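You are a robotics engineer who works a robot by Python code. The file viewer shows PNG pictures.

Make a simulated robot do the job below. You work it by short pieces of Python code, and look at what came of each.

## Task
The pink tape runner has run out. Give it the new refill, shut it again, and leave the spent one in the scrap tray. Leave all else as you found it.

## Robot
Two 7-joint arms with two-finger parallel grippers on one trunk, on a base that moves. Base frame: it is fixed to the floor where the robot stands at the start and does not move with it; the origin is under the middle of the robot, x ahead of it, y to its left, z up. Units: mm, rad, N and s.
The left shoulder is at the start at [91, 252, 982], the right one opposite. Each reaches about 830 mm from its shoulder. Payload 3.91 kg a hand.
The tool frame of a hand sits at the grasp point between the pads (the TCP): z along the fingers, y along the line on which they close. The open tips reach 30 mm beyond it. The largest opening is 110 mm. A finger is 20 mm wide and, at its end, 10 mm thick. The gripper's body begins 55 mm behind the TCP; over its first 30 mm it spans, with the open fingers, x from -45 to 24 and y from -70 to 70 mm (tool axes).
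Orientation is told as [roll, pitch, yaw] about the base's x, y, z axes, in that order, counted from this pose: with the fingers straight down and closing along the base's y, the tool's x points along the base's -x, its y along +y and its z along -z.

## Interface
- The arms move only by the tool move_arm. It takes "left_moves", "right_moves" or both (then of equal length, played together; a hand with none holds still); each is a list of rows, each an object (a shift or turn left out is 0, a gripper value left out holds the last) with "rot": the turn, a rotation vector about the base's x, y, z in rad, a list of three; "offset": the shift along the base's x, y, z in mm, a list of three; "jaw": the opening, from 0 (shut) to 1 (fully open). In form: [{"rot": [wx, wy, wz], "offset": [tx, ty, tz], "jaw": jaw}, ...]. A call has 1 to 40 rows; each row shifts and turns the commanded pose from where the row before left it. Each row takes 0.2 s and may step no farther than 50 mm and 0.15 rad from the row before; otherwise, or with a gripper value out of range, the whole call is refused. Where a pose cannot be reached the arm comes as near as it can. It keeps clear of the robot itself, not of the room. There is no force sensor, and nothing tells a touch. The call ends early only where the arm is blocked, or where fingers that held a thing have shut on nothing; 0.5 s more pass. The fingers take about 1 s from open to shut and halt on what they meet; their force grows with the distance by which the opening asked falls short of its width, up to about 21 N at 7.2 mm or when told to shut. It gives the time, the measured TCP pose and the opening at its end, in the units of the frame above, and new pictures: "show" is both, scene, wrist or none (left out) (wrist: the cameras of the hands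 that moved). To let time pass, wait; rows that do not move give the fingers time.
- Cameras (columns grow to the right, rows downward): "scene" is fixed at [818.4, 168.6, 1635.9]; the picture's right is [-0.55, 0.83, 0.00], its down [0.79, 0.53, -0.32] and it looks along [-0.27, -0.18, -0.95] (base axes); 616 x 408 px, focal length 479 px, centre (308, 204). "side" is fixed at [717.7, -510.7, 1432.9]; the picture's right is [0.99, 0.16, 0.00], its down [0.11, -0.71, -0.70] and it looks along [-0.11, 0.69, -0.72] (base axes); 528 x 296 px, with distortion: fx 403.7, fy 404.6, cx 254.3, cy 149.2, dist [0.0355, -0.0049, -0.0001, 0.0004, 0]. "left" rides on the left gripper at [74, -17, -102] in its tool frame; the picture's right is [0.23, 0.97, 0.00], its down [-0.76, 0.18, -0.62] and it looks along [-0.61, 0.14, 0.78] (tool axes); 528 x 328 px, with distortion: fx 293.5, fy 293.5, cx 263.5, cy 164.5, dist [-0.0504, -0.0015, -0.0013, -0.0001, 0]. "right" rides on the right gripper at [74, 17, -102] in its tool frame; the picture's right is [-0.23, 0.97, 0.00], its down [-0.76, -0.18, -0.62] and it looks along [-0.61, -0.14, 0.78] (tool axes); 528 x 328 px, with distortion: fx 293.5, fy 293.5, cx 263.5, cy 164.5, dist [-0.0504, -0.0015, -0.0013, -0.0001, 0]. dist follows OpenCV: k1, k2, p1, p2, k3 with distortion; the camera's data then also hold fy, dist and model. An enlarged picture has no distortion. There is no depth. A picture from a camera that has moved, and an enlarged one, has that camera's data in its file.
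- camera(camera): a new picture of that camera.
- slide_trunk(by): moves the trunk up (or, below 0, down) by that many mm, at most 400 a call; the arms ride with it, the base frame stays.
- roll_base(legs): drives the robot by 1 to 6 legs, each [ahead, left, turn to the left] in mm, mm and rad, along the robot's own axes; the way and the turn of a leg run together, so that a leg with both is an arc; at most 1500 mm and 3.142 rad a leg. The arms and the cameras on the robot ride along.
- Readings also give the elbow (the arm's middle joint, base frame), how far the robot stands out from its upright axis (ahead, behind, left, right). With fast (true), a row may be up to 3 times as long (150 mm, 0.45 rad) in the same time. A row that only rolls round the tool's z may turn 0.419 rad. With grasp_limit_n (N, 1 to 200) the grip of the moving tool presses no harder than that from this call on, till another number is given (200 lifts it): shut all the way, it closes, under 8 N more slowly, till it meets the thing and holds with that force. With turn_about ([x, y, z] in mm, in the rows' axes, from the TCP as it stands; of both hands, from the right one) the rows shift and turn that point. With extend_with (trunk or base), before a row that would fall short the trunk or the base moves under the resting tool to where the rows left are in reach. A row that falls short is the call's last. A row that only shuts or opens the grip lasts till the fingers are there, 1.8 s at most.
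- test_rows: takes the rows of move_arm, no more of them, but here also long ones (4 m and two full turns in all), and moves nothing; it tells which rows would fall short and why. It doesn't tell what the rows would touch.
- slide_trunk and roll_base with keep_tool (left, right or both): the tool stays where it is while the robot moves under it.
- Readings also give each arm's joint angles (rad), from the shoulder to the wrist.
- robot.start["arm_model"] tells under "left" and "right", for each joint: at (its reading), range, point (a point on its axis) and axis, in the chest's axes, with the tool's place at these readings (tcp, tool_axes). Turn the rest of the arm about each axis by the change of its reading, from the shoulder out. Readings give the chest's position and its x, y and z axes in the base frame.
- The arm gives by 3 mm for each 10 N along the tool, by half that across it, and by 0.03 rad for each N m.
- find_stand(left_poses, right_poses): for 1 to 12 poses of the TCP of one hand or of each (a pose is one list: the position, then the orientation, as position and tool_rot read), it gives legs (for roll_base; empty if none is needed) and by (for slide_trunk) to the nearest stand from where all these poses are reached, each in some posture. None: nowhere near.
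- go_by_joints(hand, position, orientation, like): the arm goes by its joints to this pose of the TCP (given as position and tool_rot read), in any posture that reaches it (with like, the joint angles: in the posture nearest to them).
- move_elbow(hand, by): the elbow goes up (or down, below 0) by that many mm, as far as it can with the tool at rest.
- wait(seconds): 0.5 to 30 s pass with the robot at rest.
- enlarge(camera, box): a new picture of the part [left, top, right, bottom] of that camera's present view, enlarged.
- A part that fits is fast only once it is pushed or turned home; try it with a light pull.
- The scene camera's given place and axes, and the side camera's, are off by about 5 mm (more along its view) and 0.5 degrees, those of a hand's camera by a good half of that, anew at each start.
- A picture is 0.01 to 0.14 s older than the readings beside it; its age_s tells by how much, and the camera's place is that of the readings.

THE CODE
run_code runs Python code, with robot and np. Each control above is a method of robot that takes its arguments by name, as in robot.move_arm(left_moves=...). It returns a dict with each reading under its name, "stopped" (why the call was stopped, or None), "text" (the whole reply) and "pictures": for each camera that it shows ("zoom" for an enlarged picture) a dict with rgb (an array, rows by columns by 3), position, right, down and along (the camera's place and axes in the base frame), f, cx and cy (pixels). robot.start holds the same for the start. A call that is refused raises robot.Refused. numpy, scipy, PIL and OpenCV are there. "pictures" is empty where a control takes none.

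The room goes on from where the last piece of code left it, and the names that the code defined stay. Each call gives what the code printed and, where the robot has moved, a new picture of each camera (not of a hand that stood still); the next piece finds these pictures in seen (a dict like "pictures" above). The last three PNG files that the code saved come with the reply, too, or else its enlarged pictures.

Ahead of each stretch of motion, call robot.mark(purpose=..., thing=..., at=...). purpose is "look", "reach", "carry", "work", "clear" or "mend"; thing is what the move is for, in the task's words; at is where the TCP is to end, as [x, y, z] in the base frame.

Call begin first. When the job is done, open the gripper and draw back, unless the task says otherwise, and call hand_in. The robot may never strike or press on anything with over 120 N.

Request:
begin()

```text
The code runs in /workdir/runs/start0.
time_s: 0.0
left_position: [442.9, 232.6, 949.5]
left_tool_rot: [-0.001, -0.001, -0.001]
left_width: 109.8
left_joint angles: [2.231, 0.855, -1.077, 2.047, -1.309, 2.011, -1.887]
left_elbow: [328.5, 487.1, 998.9]
right_position: [444.2, -137.5, 1006.4]
right_tool_rot: [0.001, 0.002, 0.0]
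right_width: 110.0
right_joint angles: [2.421, 0.557, -1.15, 1.871, -1.215, 2.011, -1.709]
right_elbow: [378.6, -406.3, 1054.6]
trunk travel left (down, up): [-241.0, 273.0]
robot x, y, heading: [-1.9, -0.3, -0.002]
stands out: [493.0, 322.0, 561.0, 477.0]
chest position: [74.6, -0.3, 994.5]
chest axes: [[0.8019, 0.0, -0.5974], [0.0, 1.0, 0.0], [0.5974, 0.0, 0.8019]]
at 0 s; pictures: scene, right, left, side
```

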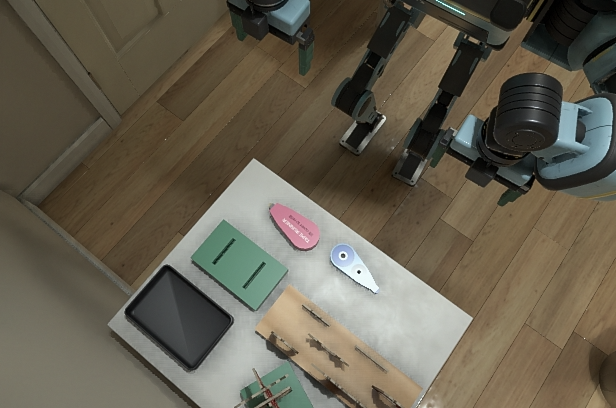

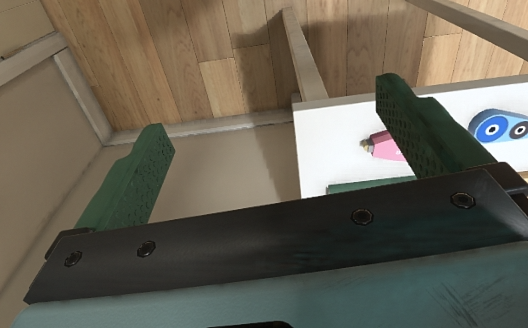

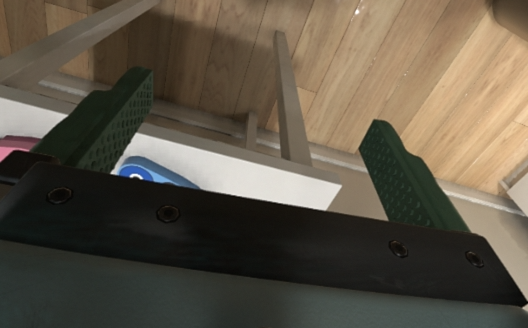

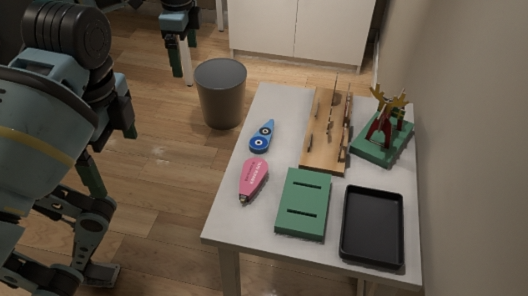

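```python
print(robot.start.keys())
for k,v in robot.start['pictures'].items():
    print(k,{a:b for a,b in v.items() if a!='rgb'})
print(robot.start['arm_model'])
a=robot.enlarge(camera='scene',box=[255,185,395,305])
b=robot.enlarge(camera='side',box=[215,105,315,215])
c=robot.enlarge(camera='side',box=[260,60,440,280])
print(a['text'])
```

```text
dict_keys(['stopped', 'text', 'time_s', 'left_position', 'left_tool_rot', 'left_width', 'left_joint angles', 'left_elbow', 'right_position', 'right_tool_rot', 'right_width', 'right_joint angles', 'right_elbow', 'trunk travel left (down, up)', 'robot x, y, heading', 'stands out', 'chest position', 'chest axes', 'pictures', 'arm_model'])
scene {'position': array([ 818.4,  168.6, 1635.9]), 'right': array([-0.5548,  0.832 ,  0.    ]), 'down': array([ 0.7881,  0.5256, -0.3202]), 'along': array([-0.2664, -0.1777, -0.9473]), 'f': 478.9, 'cx': 308.0, 'cy': 204.0, 'age_s': 0.076}
right {'position': array([ 370.2, -119.1, 1108.6]), 'right': array([2.275e-01, 9.738e-01, 5.000e-04]), 'down': array([ 0.7605, -0.178 ,  0.6244]), 'along': array([ 0.6081, -0.1417, -0.7811]), 'f': 293.5, 'cx': 263.5, 'cy': 164.5, 'fy': 293.5, 'dist': array([-0.0504, -0.0015, -0.0013, -0.0001,  0.    ]), 'model': 'radial', 'age_s': 0.016}
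left {'position': array([ 366.2,  215.5, 1049.6]), 'right': array([-0.2273,  0.9738, -0.0014]), 'down': array([0.7613, 0.1786, 0.6233]), 'along': array([ 0.6072,  0.1407, -0.782 ]), 'f': 293.5, 'cx': 263.5, 'cy': 164.5, 'fy': 293.5, 'dist': array([-0.0504, -0.0015, -0.0013, -0.0001,  0.    ]), 'model': 'radial', 'age_s': 0.045}
side {'position': array([ 717.7, -510.7, 1432.9]), 'right': array([0.9879, 0.1553, 0.    ]), 'down': array([ 0.1114, -0.7083, -0.697 ]), 'along': array([-0.1082,  0.6886, -0.717 ]), 'f': 403.7, 'cx': 254.3, 'cy': 149.2, 'fy': 404.6, 'dist': array([ 0.0355, -0.0049, -0.0001,  0.0004,  0.    ]), 'model': 'radial', 'age_s': 0.038}
{'left': {'at': [2.23001, 0.85521, -1.07757, 2.04797, -1.30952, 2.00992, -1.88635], 'range': [[-1.15192, 2.96706], [-0.40143, 2.56563], [-2.56563, 2.56563], [0.03491, 2.51327], [-2.86234, 2.86234], [-2.00713, 2.00713], [-3.00197, 3.00197]], 'point': [[20.0, 182.0, 0.0], [20.0, 252.0, 0.0], [71.8, 327.3, 40.1], [199.7, 485.8, 157.2], [213.9, 413.4, 228.7], [207.8, 233.8, 335.2], [240.7, 233.8, 291.1]], 'axis': [[0.0, -1.0, 0.0], [-0.6124, 0.0, 0.7905], [-0.5186, -0.7547, -0.4018], [0.8219, -0.3106, -0.4775], [0.029, 0.86, -0.5095], [0.7619, 0.311, 0.5682], [-0.5979, 0.0006, 0.8015]], 'slides': [False, False, False, False, False, False, False], 'tcp': [321.5, 233.7, 182.9], 'tool_axes': [[-0.8015, -0.0006, -0.5979], [-0.0001, 1.0, -0.0008], [0.5979, -0.0006, -0.8015]]}, 'right': {'at': [2.42095, 0.55711, -1.1507, 1.87117, -1.21405, 2.00992, -1.70903], 'range': [[-1.15192, 2.96706], [-0.40143, 2.56563], [-2.56563, 2.56563], [0.03491, 2.51327], [-2.86234, 2.86234], [-2.00713, 2.00713], [-3.00197, 3.00197]], 'point': [[20.0, -182.0, 0.0], [20.0, -252.0, 0.0], [75.9, -304.8, 63.7], [206.8, -404.7, 231.2], [207.8, -324.9, 295.9],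 [175.6, -137.5, 382.5], [208.5, -137.6, 338.5]], 'axis': [[0.0, -1.0, 0.0], [0.7514, 0.0, -0.6599], [0.5601, -0.5288, 0.6377], [-0.8283, -0.3462, 0.4405], [-0.1541, 0.8967, 0.4149], [-0.7939, 0.1376, -0.5922], [0.5978, -0.0005, -0.8016]], 'slides': [False, False, False, False, False, False, False], 'tcp': [289.2, -137.6, 230.2], 'tool_axes': [[-0.8016, -0.0002, -0.5978], [0.0002, 1.0, -0.0005], [0.5978, -0.0005, -0.8016]]}}
3.40 times; it has an f, cx and cy of its own
at 0 s; pictures: 002_zoom.png, 003_zoom.png, 004_zoom.png
```

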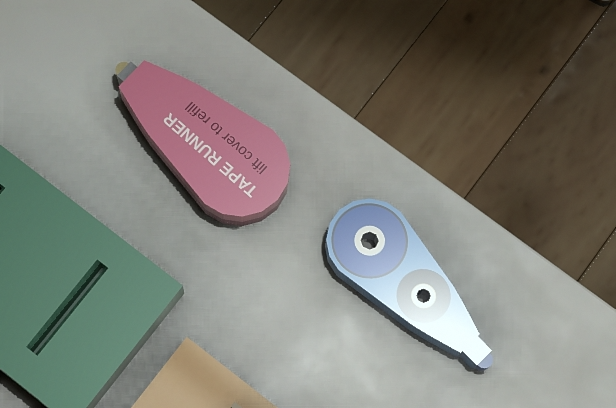

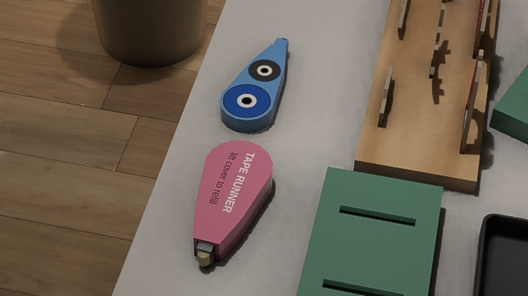

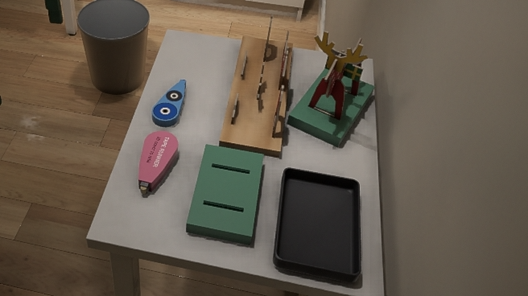

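```python
from PIL import Image
import cv2
def save(p,name,scale=2):
    im=Image.fromarray(p['rgb']); im=im.resize((int(im.width*scale),int(im.height*scale)),Image.LANCZOS); im.save(name)
def zoom(cam,box,name=None,scale=2):
    p=robot.enlarge(camera=cam,box=box)['pictures']['zoom']
    if name: save(p,name,scale)
    return p
z1=zoom('side',[212,155,300,209],'a.png')
z2=zoom('scene',[250,195,340,257],'b.png')
z3=zoom('side',[218,110,306,160],'c.png')
for z in (z1,z2,z3): print({a:b for a,b in z.items() if a!='rgb'},z['rgb'].shape)
```

```text
{'position': array([ 717.7, -510.7, 1432.9]), 'right': array([0.9879, 0.1553, 0.    ]), 'down': array([ 0.1114, -0.7083, -0.697 ]), 'along': array([-0.1082,  0.6886, -0.717 ]), 'f': 2221.9, 'cx': 254.6, 'cy': -32.1, 'age_s': 0.038} (296, 528, 3)
{'position': array([ 818.4,  168.6, 1635.9]), 'right': array([-0.5548,  0.832 ,  0.    ]), 'down': array([ 0.7881,  0.5256, -0.3202]), 'along': array([-0.2664, -0.1777, -0.9473]), 'f': 3151.4, 'cx': 393.5, 'cy': 59.2, 'age_s': 0.076} (408, 616, 3)
{'position': array([ 717.7, -510.7, 1432.9]), 'right': array([0.9879, 0.1553, 0.    ]), 'down': array([ 0.1114, -0.7083, -0.697 ]), 'along': array([-0.1082,  0.6886, -0.717 ]), 'f': 2395.6, 'cx': 218.3, 'cy': 232.0, 'age_s': 0.038} (296, 528, 3)
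at 0 s; pictures: a.png, b.png, c.png
```

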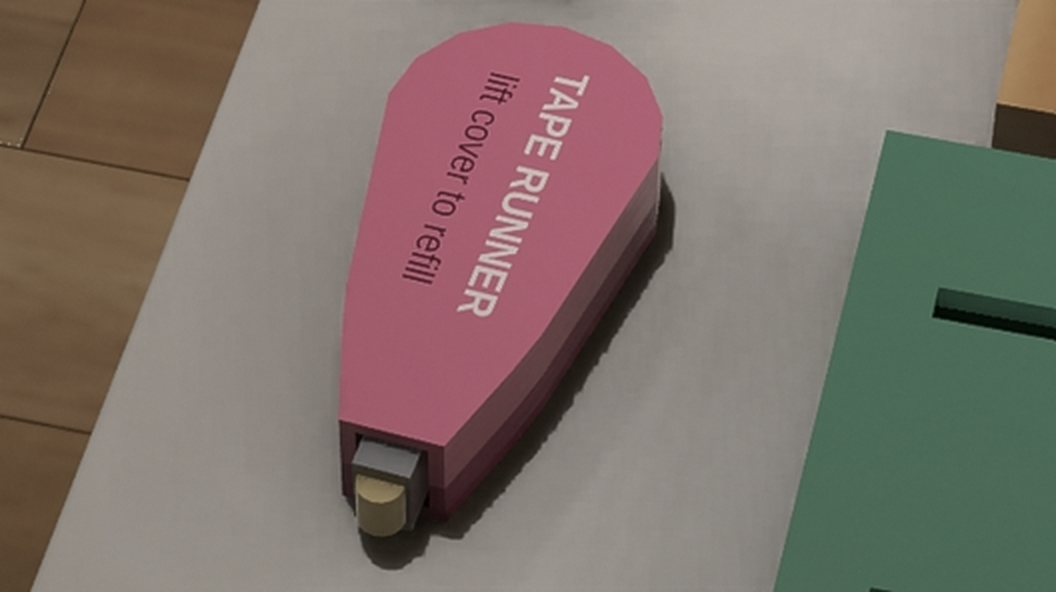

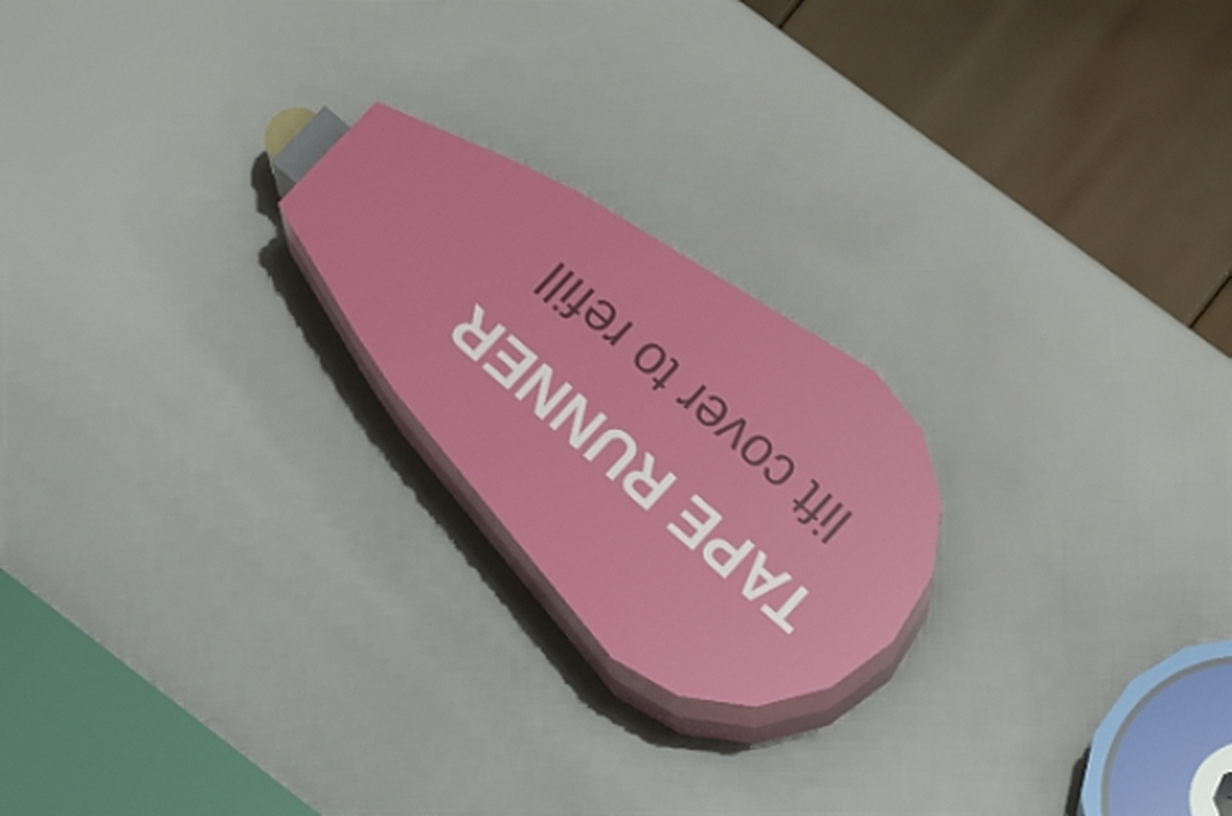

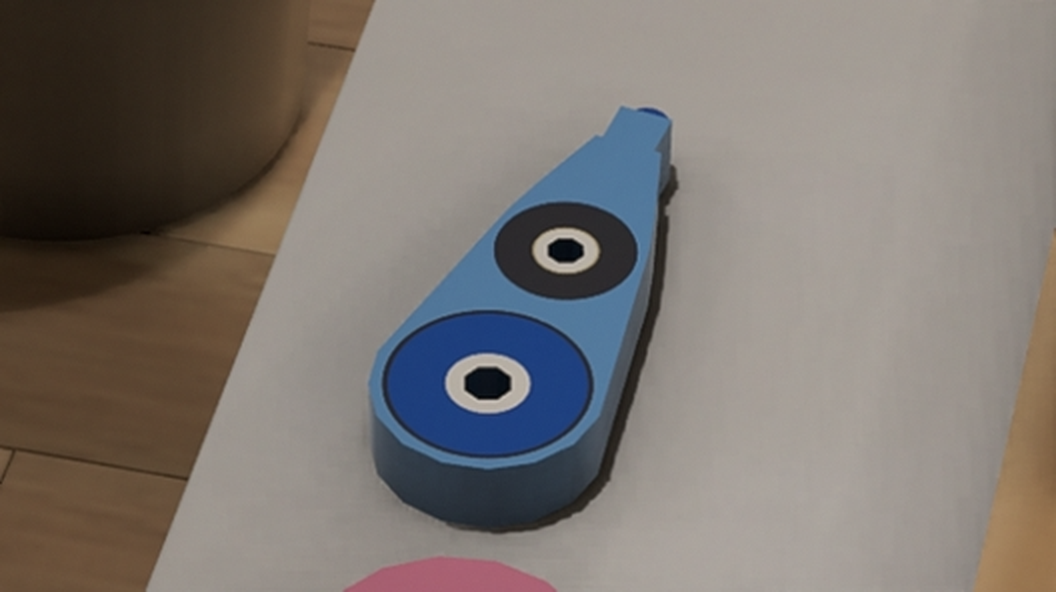

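```python
def ray(p,u,v,s=1):
    u=(u+0.5)/s-0.5; v=(v+0.5)/s-0.5
    fx=p['f']; fy=p.get('fy',fx)
    if 'dist' in p:
        K=np.array([[fx,0,p['cx']],[0,fy,p['cy']],[0,0,1.]])
        x,y=cv2.undistortPoints(np.array([[[u,v]]],float),K,np.array(p['dist'],float))[0,0]
    else:
        x=(u-p['cx'])/fx; y=(v-p['cy'])/fy
    d=x*np.array(p['right'])+y*np.array(p['down'])+np.array(p['along'])
    return np.array(p['position'],float),d/np.linalg.norm(d)
def tri(*rays):
    A=np.zeros((3,3));b=np.zeros(3)
    for o,d in rays:
        M=np.eye(3)-np.outer(d,d);A+=M;b+=M@o
    X=np.linalg.solve(A,b)
    return X.round(1),[round(float(np.linalg.norm(np.cross(X-o,d))),1) for o,d in rays]
def onz(p,u,v,z,s=1):
    o,d=ray(p,u,v,s); return o+d*(z-o[2])/d[2]
def proj(p,X,s=1):
    X=np.atleast_2d(np.array(X,float))-p['position']
    c=np.stack([X@p['right'],X@p['down'],X@p['along']],1)
    fx=p['f']; fy=p.get('fy',fx)
    K=np.array([[fx,0,p['cx']],[0,fy,p['cy']],[0,0,1.]])
    uv,_=cv2.projectPoints(c,np.zeros(3),np.zeros(3),K,np.array(p.get('dist',np.zeros(5)),float))
    return (uv[:,0]+0.5)*s-0.5
print(tri(ray(z1,339,419,2),ray(z2,378,101,2)))
print(tri(ray(z1,445,446,2),ray(z2,279,204,2)))
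z4=zoom('scene',[310,235,400,300],'a.png')
z5=zoom('scene',[100,150,300,380],'b.png')
z6=zoom('side',[190,150,440,296],'c.png')
S=robot.start['pictures']
print('table corners',tri(ray(S['scene'],253,158),ray(S['side'],201,237)),tri(ray(S['scene'],473,318),ray(S['side'],260,83)),tri(ray(S['scene'],108,323),ray(S['side'],422,284)))
```

```text
(array([613.8, -35. , 809.8]), [1.5, 1.5])
(array([633.5, -37.8, 809.5]), [1.7, 1.7])
table corners (array([ 560.4, -130. ,  790.6]), [1.2, 1.2]) (array([594.1, 364.3, 779.2]), [1.6, 1.6]) (array([ 949. , -156.9,  786.7]), [2.7, 2.7])
at 0 s; pictures: a.png, b.png, c.png
```

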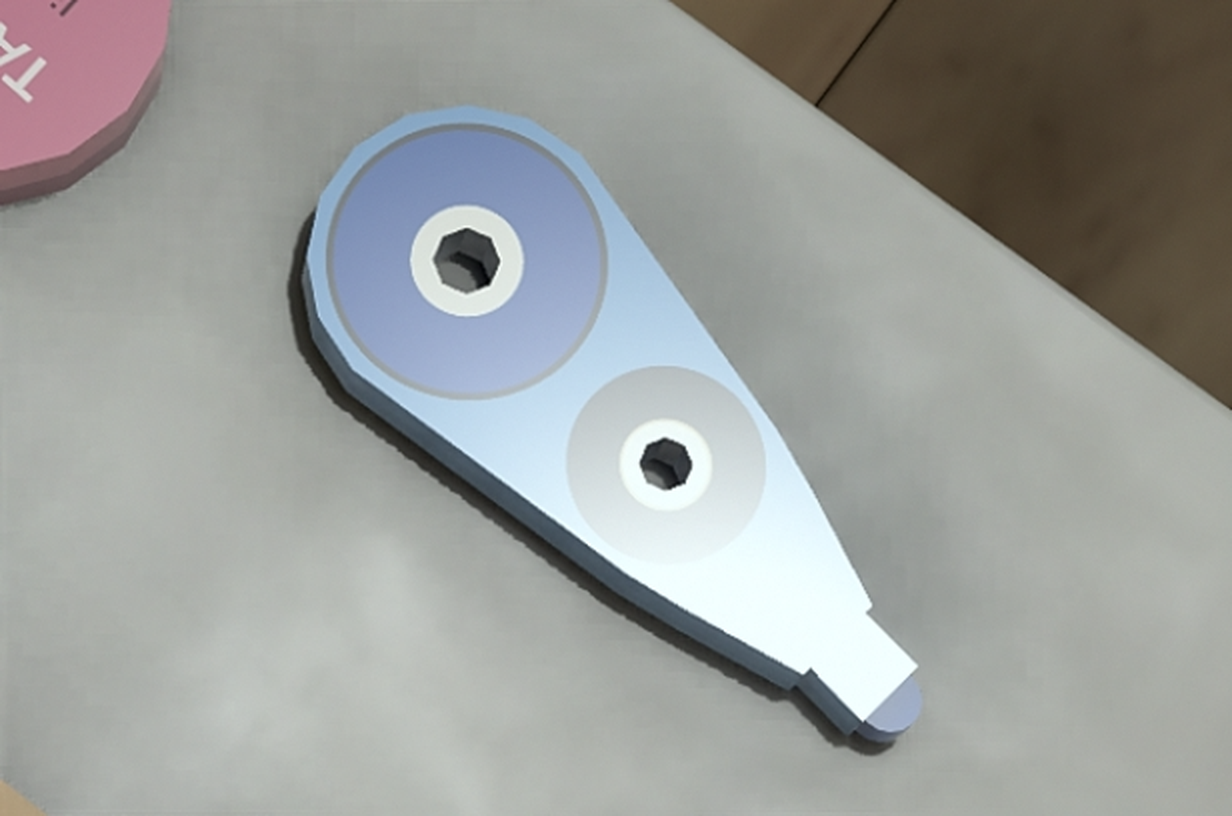

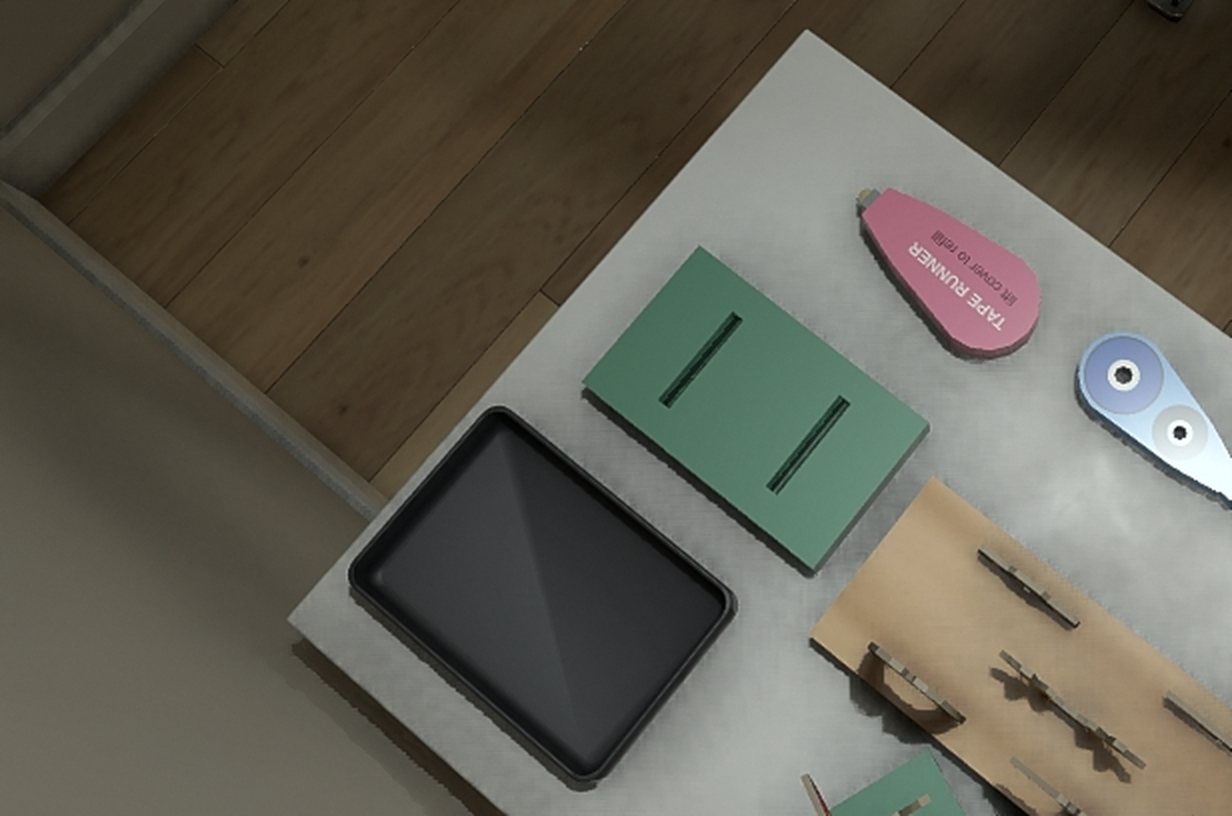

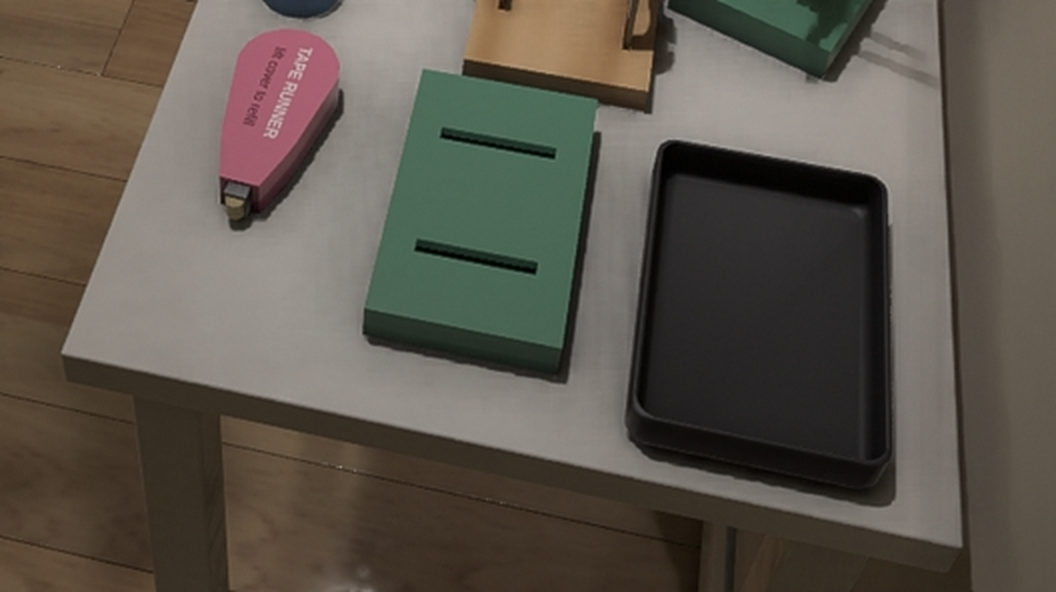

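```python
r1=zoom('right',[340,110,440,180],'a.png')
r2=zoom('right',[440,95,528,160],'b.png')
r3=zoom('right',[270,70,528,230],'c.png')
print('holes',tri(ray(z3,487.5,383,2),ray(z4,466.5,260.5,2)),tri(ray(z3,565.5,250,2),ray(z4,666,463.5,2)))
print('corners',tri(ray(z5,806,29,2),ray(z6,61,354,2)),tri(ray(z5,287,619,2),ray(z6,962,546,2)))
print('green',tri(ray(z5,699,246,2),ray(z6,364,309,2)),tri(ray(z5,929,426,2),ray(z6,422,70,2)),tri(ray(z5,583,381,2),ray(z6,562,347,2)),tri(ray(z5,815,570,2),ray(z6,597,99,2)))
```

```text
holes (array([629.2, 117.6, 801.8]), [0.7, 0.7]) (array([638.3, 156.3, 801.4]), [0.4, 0.4])
corners (array([ 558.9, -129.8,  789.5]), [2.0, 2.0]) (array([ 951. , -157.5,  783.9]), [3.7, 3.7])
green (array([692. , -97.6, 808.6]), [2.7, 2.7]) (array([703.2,  51.5, 805.1]), [2.3, 2.3]) (array([ 779.9, -103.3,  808.3]), [2.6, 2.6]) (array([791.3,  45.6, 805.5]), [2.0, 2.0])
at 0 s; pictures: a.png, b.png, c.png
```

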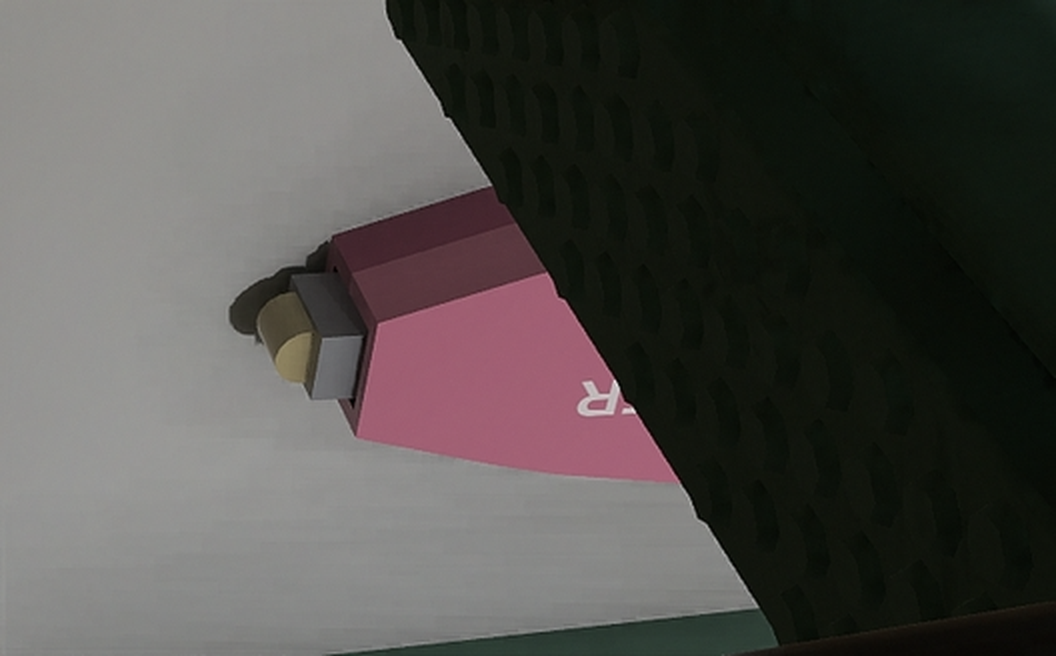

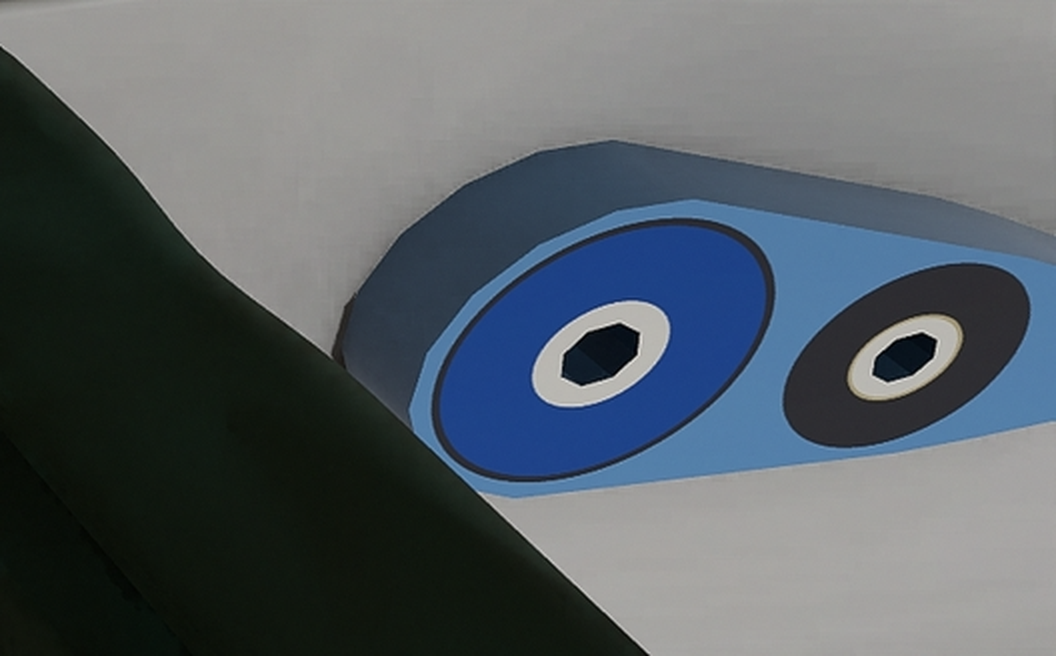

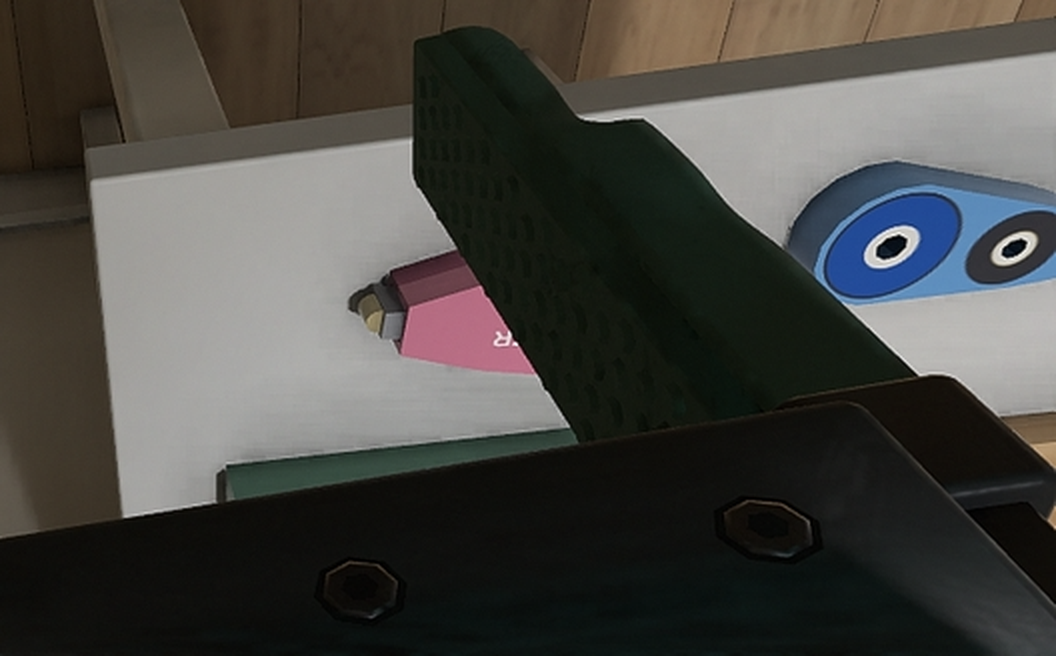

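```python
l1=zoom('left',[105,135,215,200],'a.png')
l2=zoom('left',[280,150,380,215],'b.png')
z7=zoom('scene',[400,280,500,346],'c.png')
print(tri(ray(z1,339,419,2),ray(z2,378,101,2),ray(r1,378,323,2)))
print(tri(ray(z1,445,446,2),ray(z2,279,204,2),ray(r1,357,436,2)))
print(tri(ray(z3,487.5,383,2),ray(z4,466.5,260.5,2),ray(r2,601,354,2)))
print(tri(ray(z3,565.5,250,2),ray(z4,666,463.5,2),ray(r2,905,357,2)))
print(tri(ray(z5,806,29,2),ray(z6,61,354,2),ray(r3,90,181,2)))
```

```text
(array([611.4, -32.1, 804. ]), [1.5, 5.1, 4.4])
(array([631.1, -34.8, 803.5]), [1.6, 5.2, 4.4])
(array([627. , 120.5, 797.5]), [1.5, 3.7, 3.7])
(array([636.3, 159.1, 797.4]), [1.6, 3.3, 3.4])
(array([ 555.2, -126.9,  781.4]), [6.5, 2.0, 5.3])
at 0 s; pictures: a.png, b.png, c.png
```

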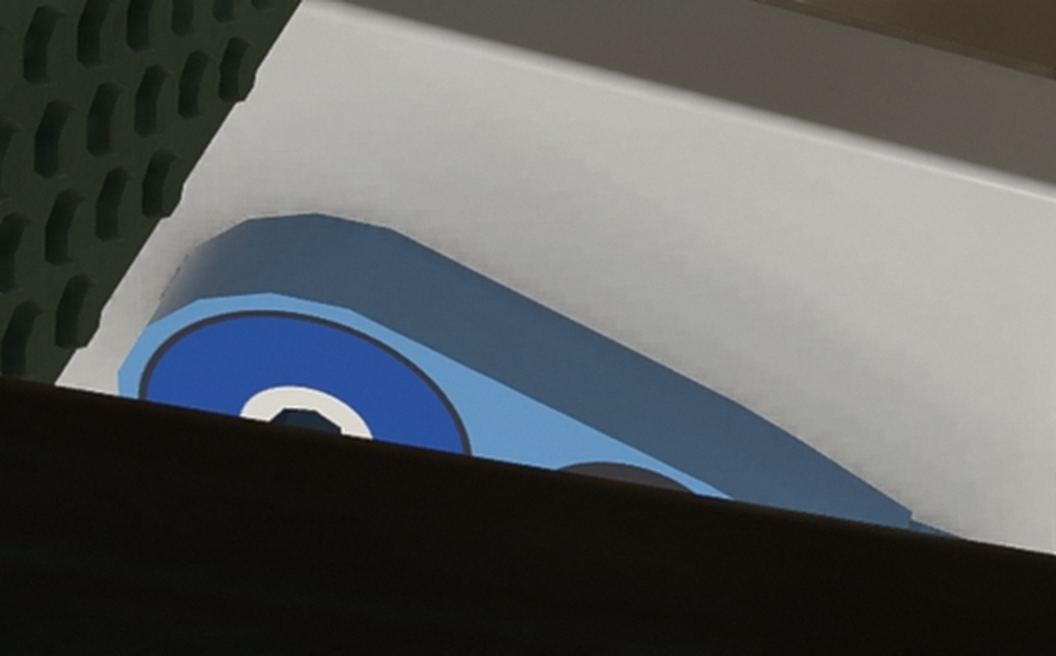

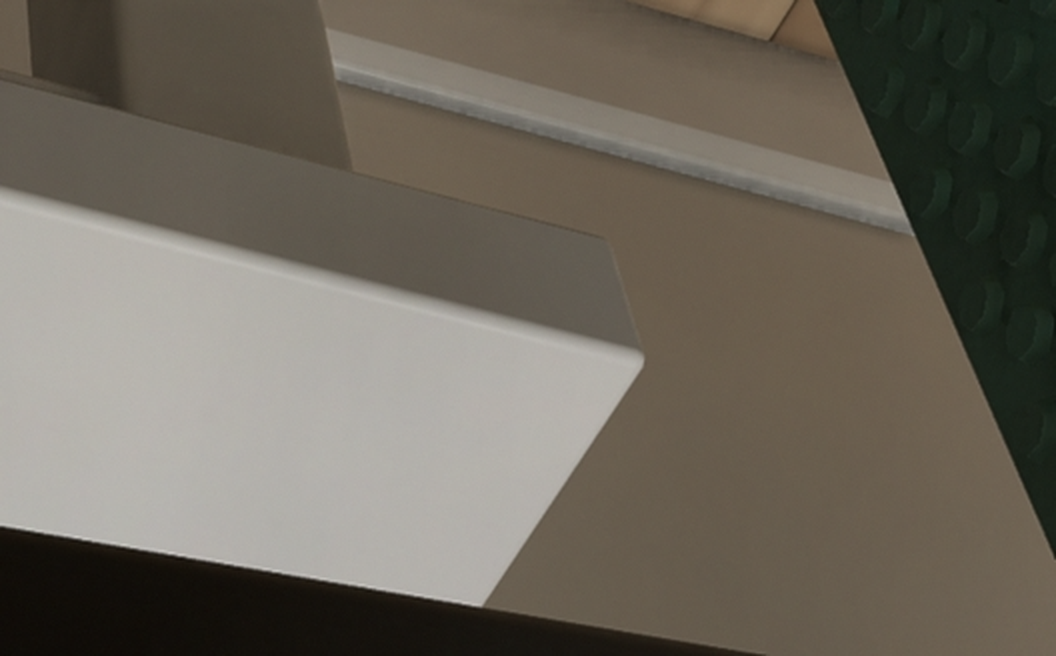

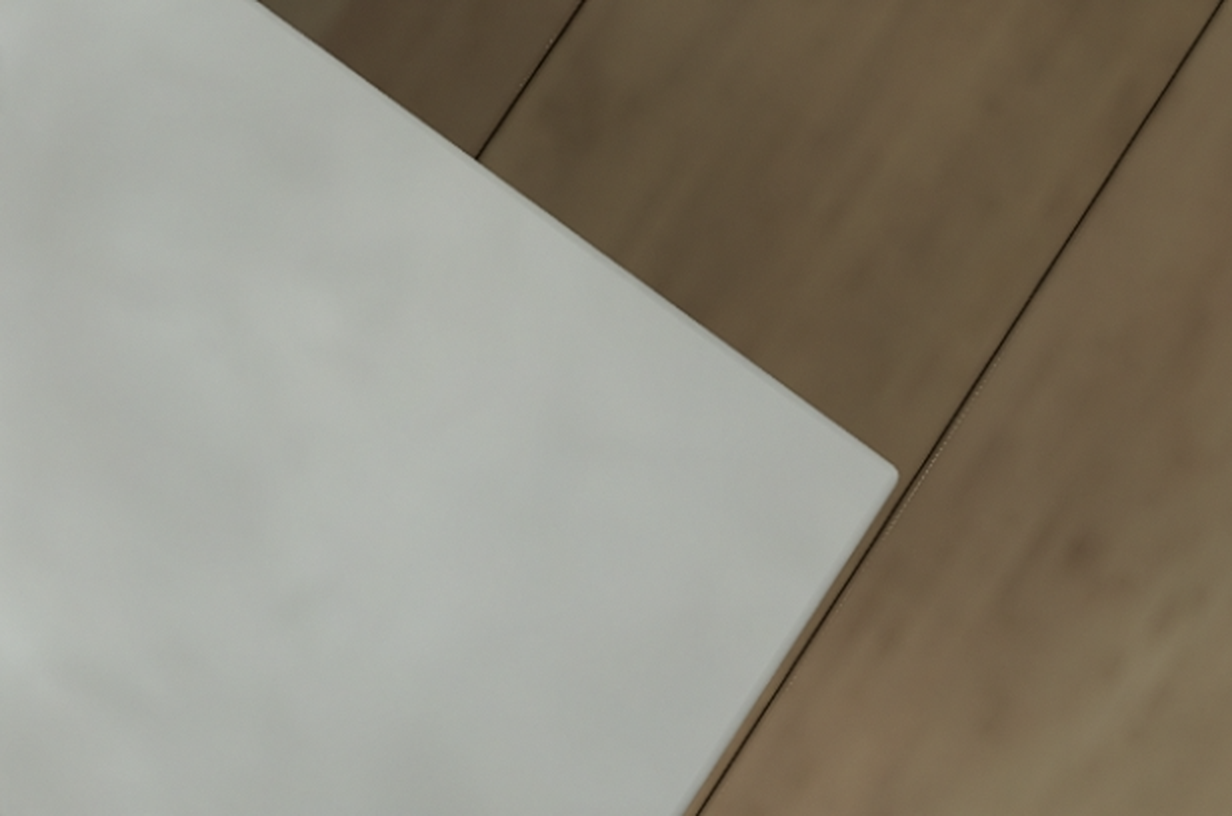

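```python
f1=zoom('scene',[220,0,330,80],'a.png')
f2=zoom('side',[140,20,230,90],'b.png')
f3=zoom('side',[60,110,170,205],'c.png')
z8=zoom('side',[225,62,315,112])
save(z8,'d.png');save(f1,'a.png');save(f2,'b.png');save(f3,'c.png')
```

```text
at 0 s; pictures: a.png, b.png, c.png
```

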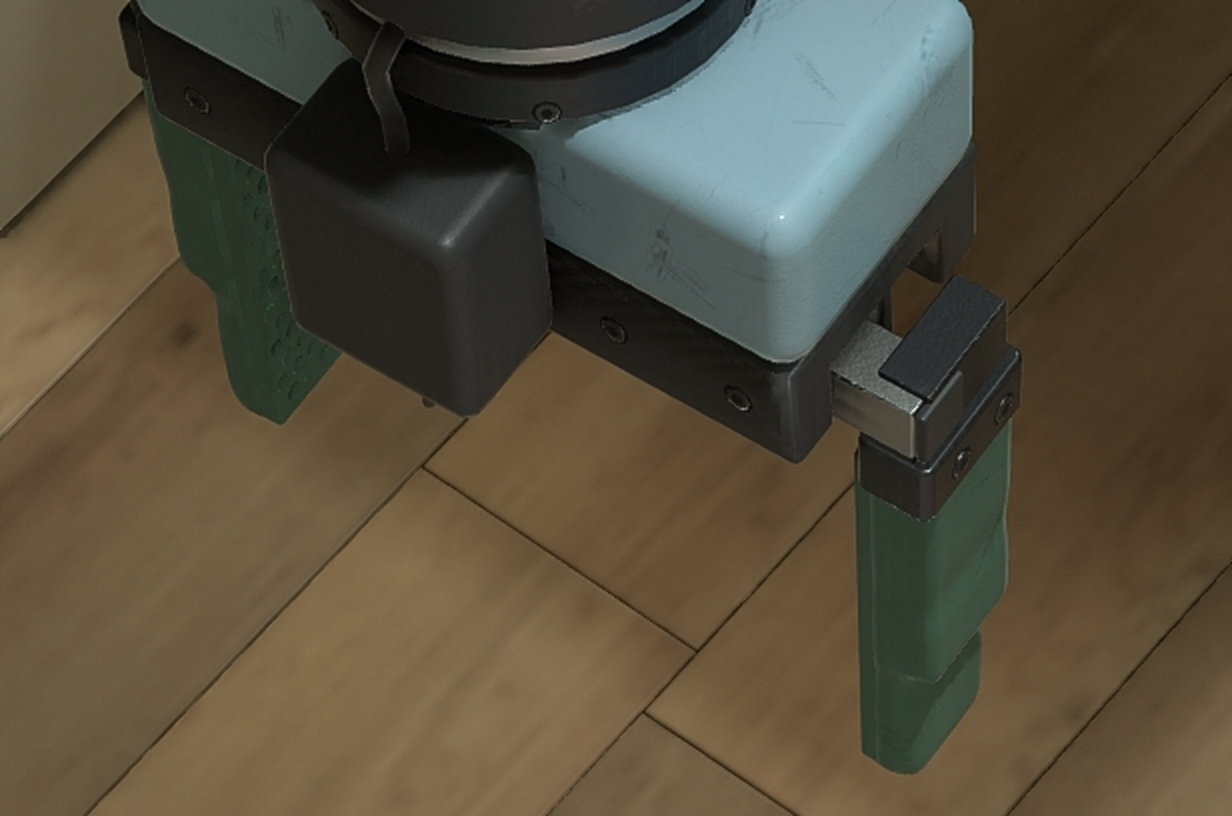

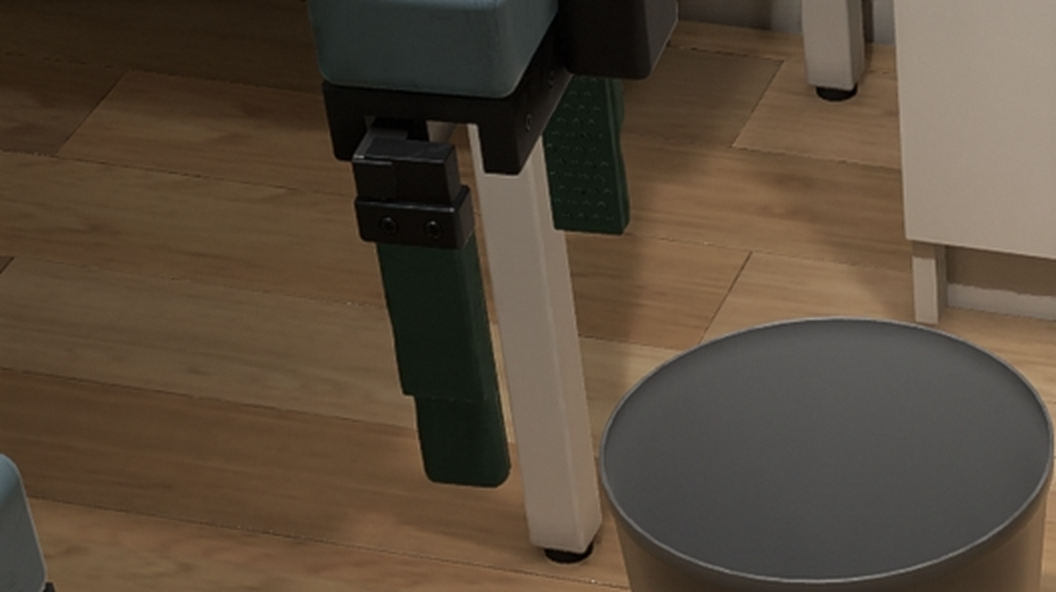

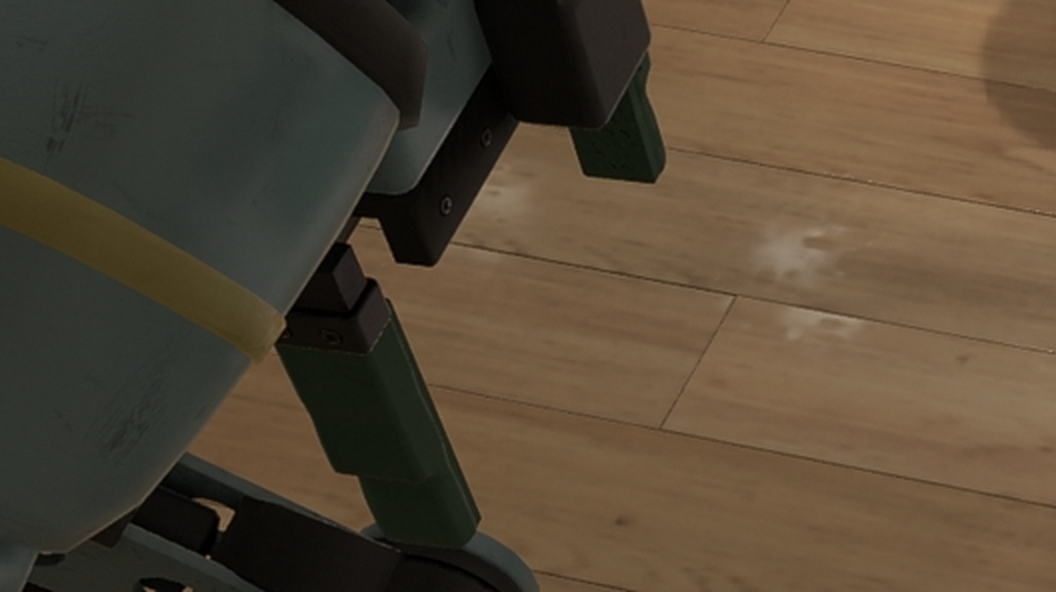

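View /workdir/runs/start0/d.png

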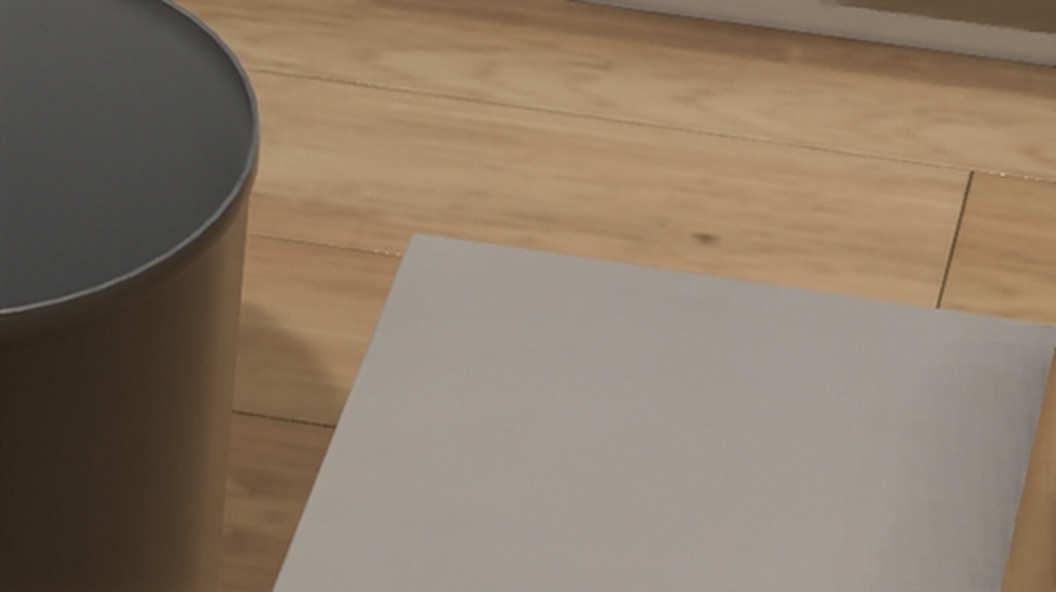

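```python
g1=zoom('right',[110,105,200,175]);g2=zoom('right',[350,60,440,130]);g3=zoom('left',[100,55,190,125]);g4=zoom('left',[335,105,425,175])
save(g1,'a.png');save(g2,'b.png')
im=np.concatenate([g3['rgb'],g4['rgb']],0); save({'rgb':im},'c.png')
```

```text
at 0 s; pictures: a.png, b.png, c.png
```

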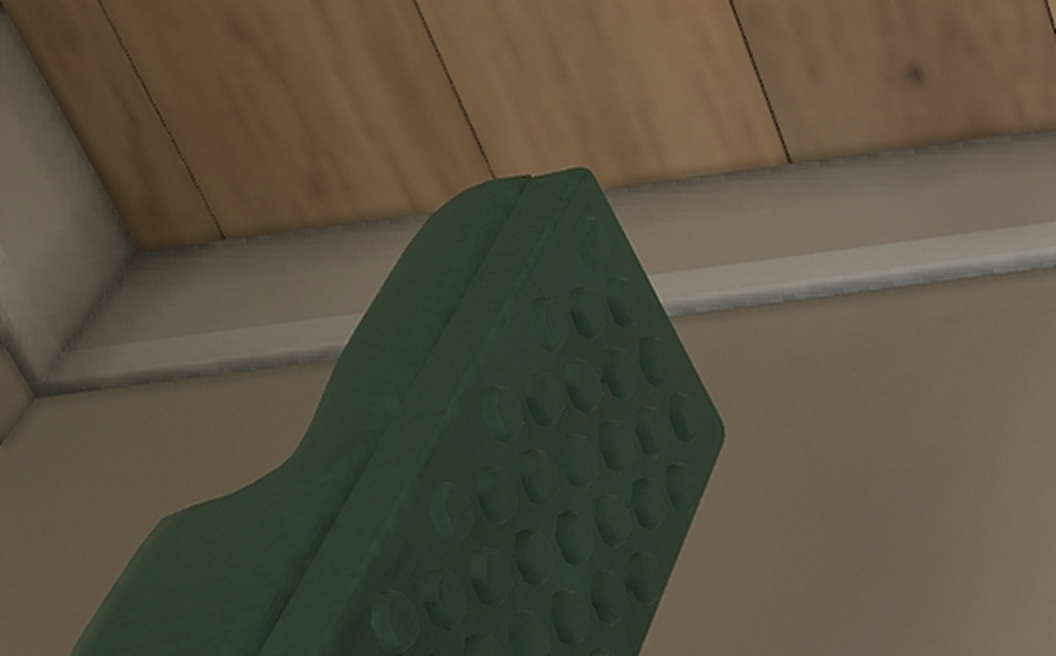

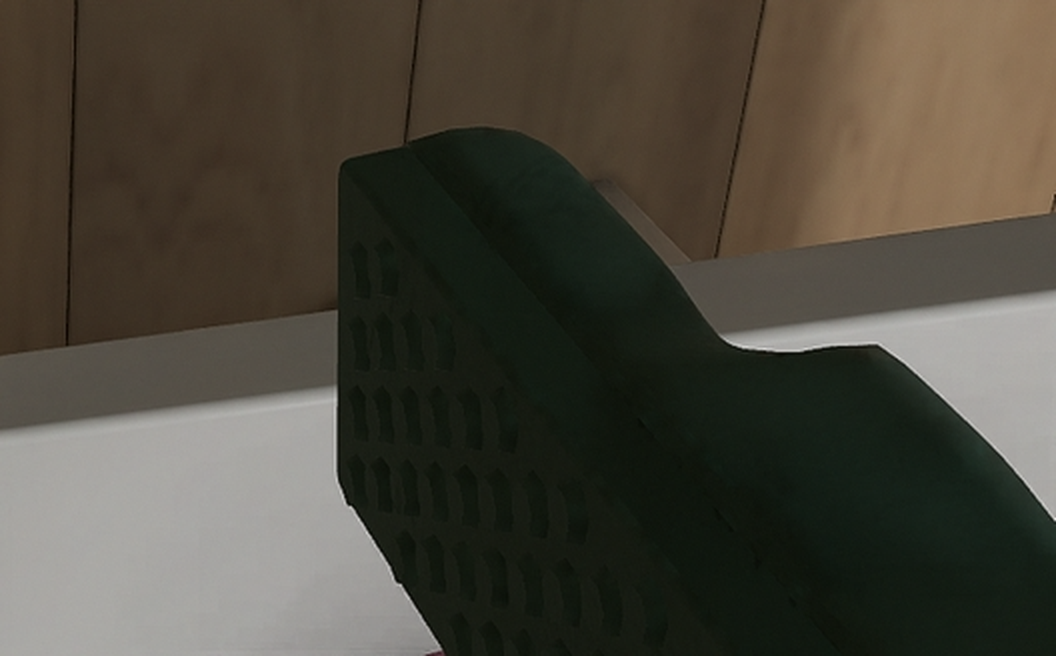

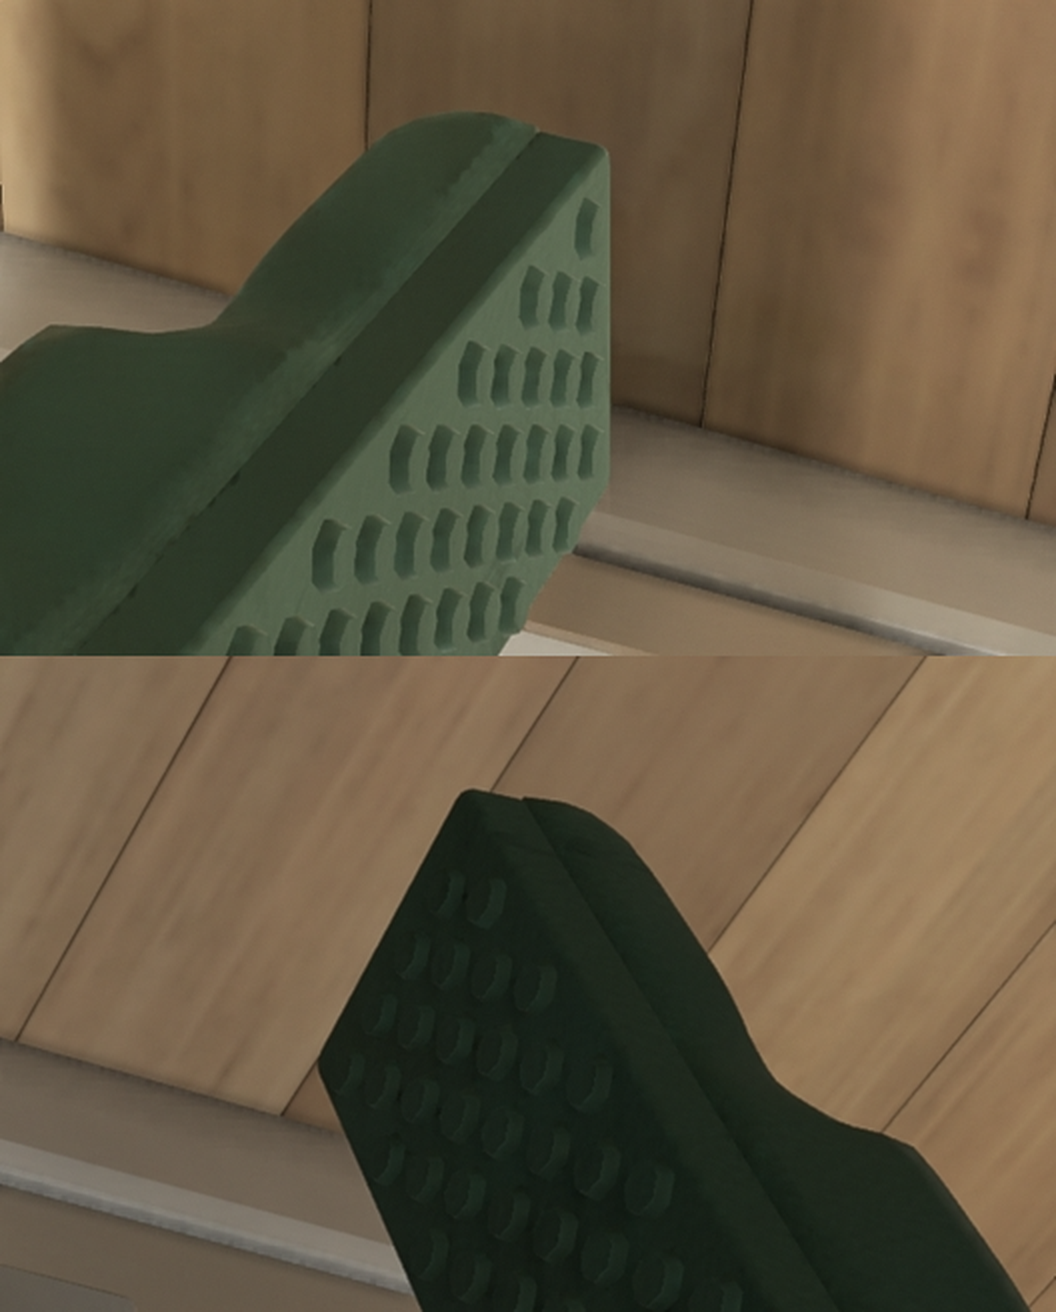

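```python
from scipy.spatial.transform import Rotation as Rot
from scipy.optimize import least_squares
R0=np.diag([-1.,1,-1])
def toolR(rpy): return Rot.from_euler('xyz',rpy).as_matrix()@R0
def T2B(st,h,x): return np.array(st[h+'_position'])+toolR(st[h+'_tool_rot'])@np.array(x,float)
st0=robot.start
for g,h,y in ((g1,'right',-55),(g2,'right',55),(g3,'left',-55),(g4,'left',55)):
    print(proj(g,[T2B(st0,h,[10,y,30]),T2B(st0,h,[-10,y,30])],2).round())
print(proj(f1,[T2B(st0,'right',[-10,-55,30]),T2B(st0,'right',[-10,55,30])],2).round())
print(proj(f2,[T2B(st0,'left',[10,55,30]),T2B(st0,'left',[-10,55,30]),T2B(st0,'left',[-10,-55,30])],2).round())
print(proj(f3,[T2B(st0,'right',[10,55,30]),T2B(st0,'right',[-10,55,30]),T2B(st0,'right',[-10,-55,30])],2).round())
for h,g in (('left',g3),('right',g1)):
    R=toolR(st0[h+'_tool_rot']); print(R.T@(g['position']-st0[h+'_position']),R.T@g['along'])
```

```text
[[530. 186.]
 [680. 464.]]
[[288. 186.]
 [289. 521.]]
[[612. 295.]
 [613. 626.]]
[[419. 248.]
 [272. 521.]]
[[342. 430.]
 [910. 756.]]
[[547. 227.]
 [617. 233.]
 [506. 466.]]
[[569. 180.]
 [643. 188.]
 [468. 524.]]
[  76.58272333  -17.27685946 -100.15940602] [-0.60627669  0.14208967  0.78246497]
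[  74.20425186   18.50204258 -102.03334468] [-0.60966098 -0.14247981  0.77974015]
at 0 s; pictures: none, as the robot has not moved
```

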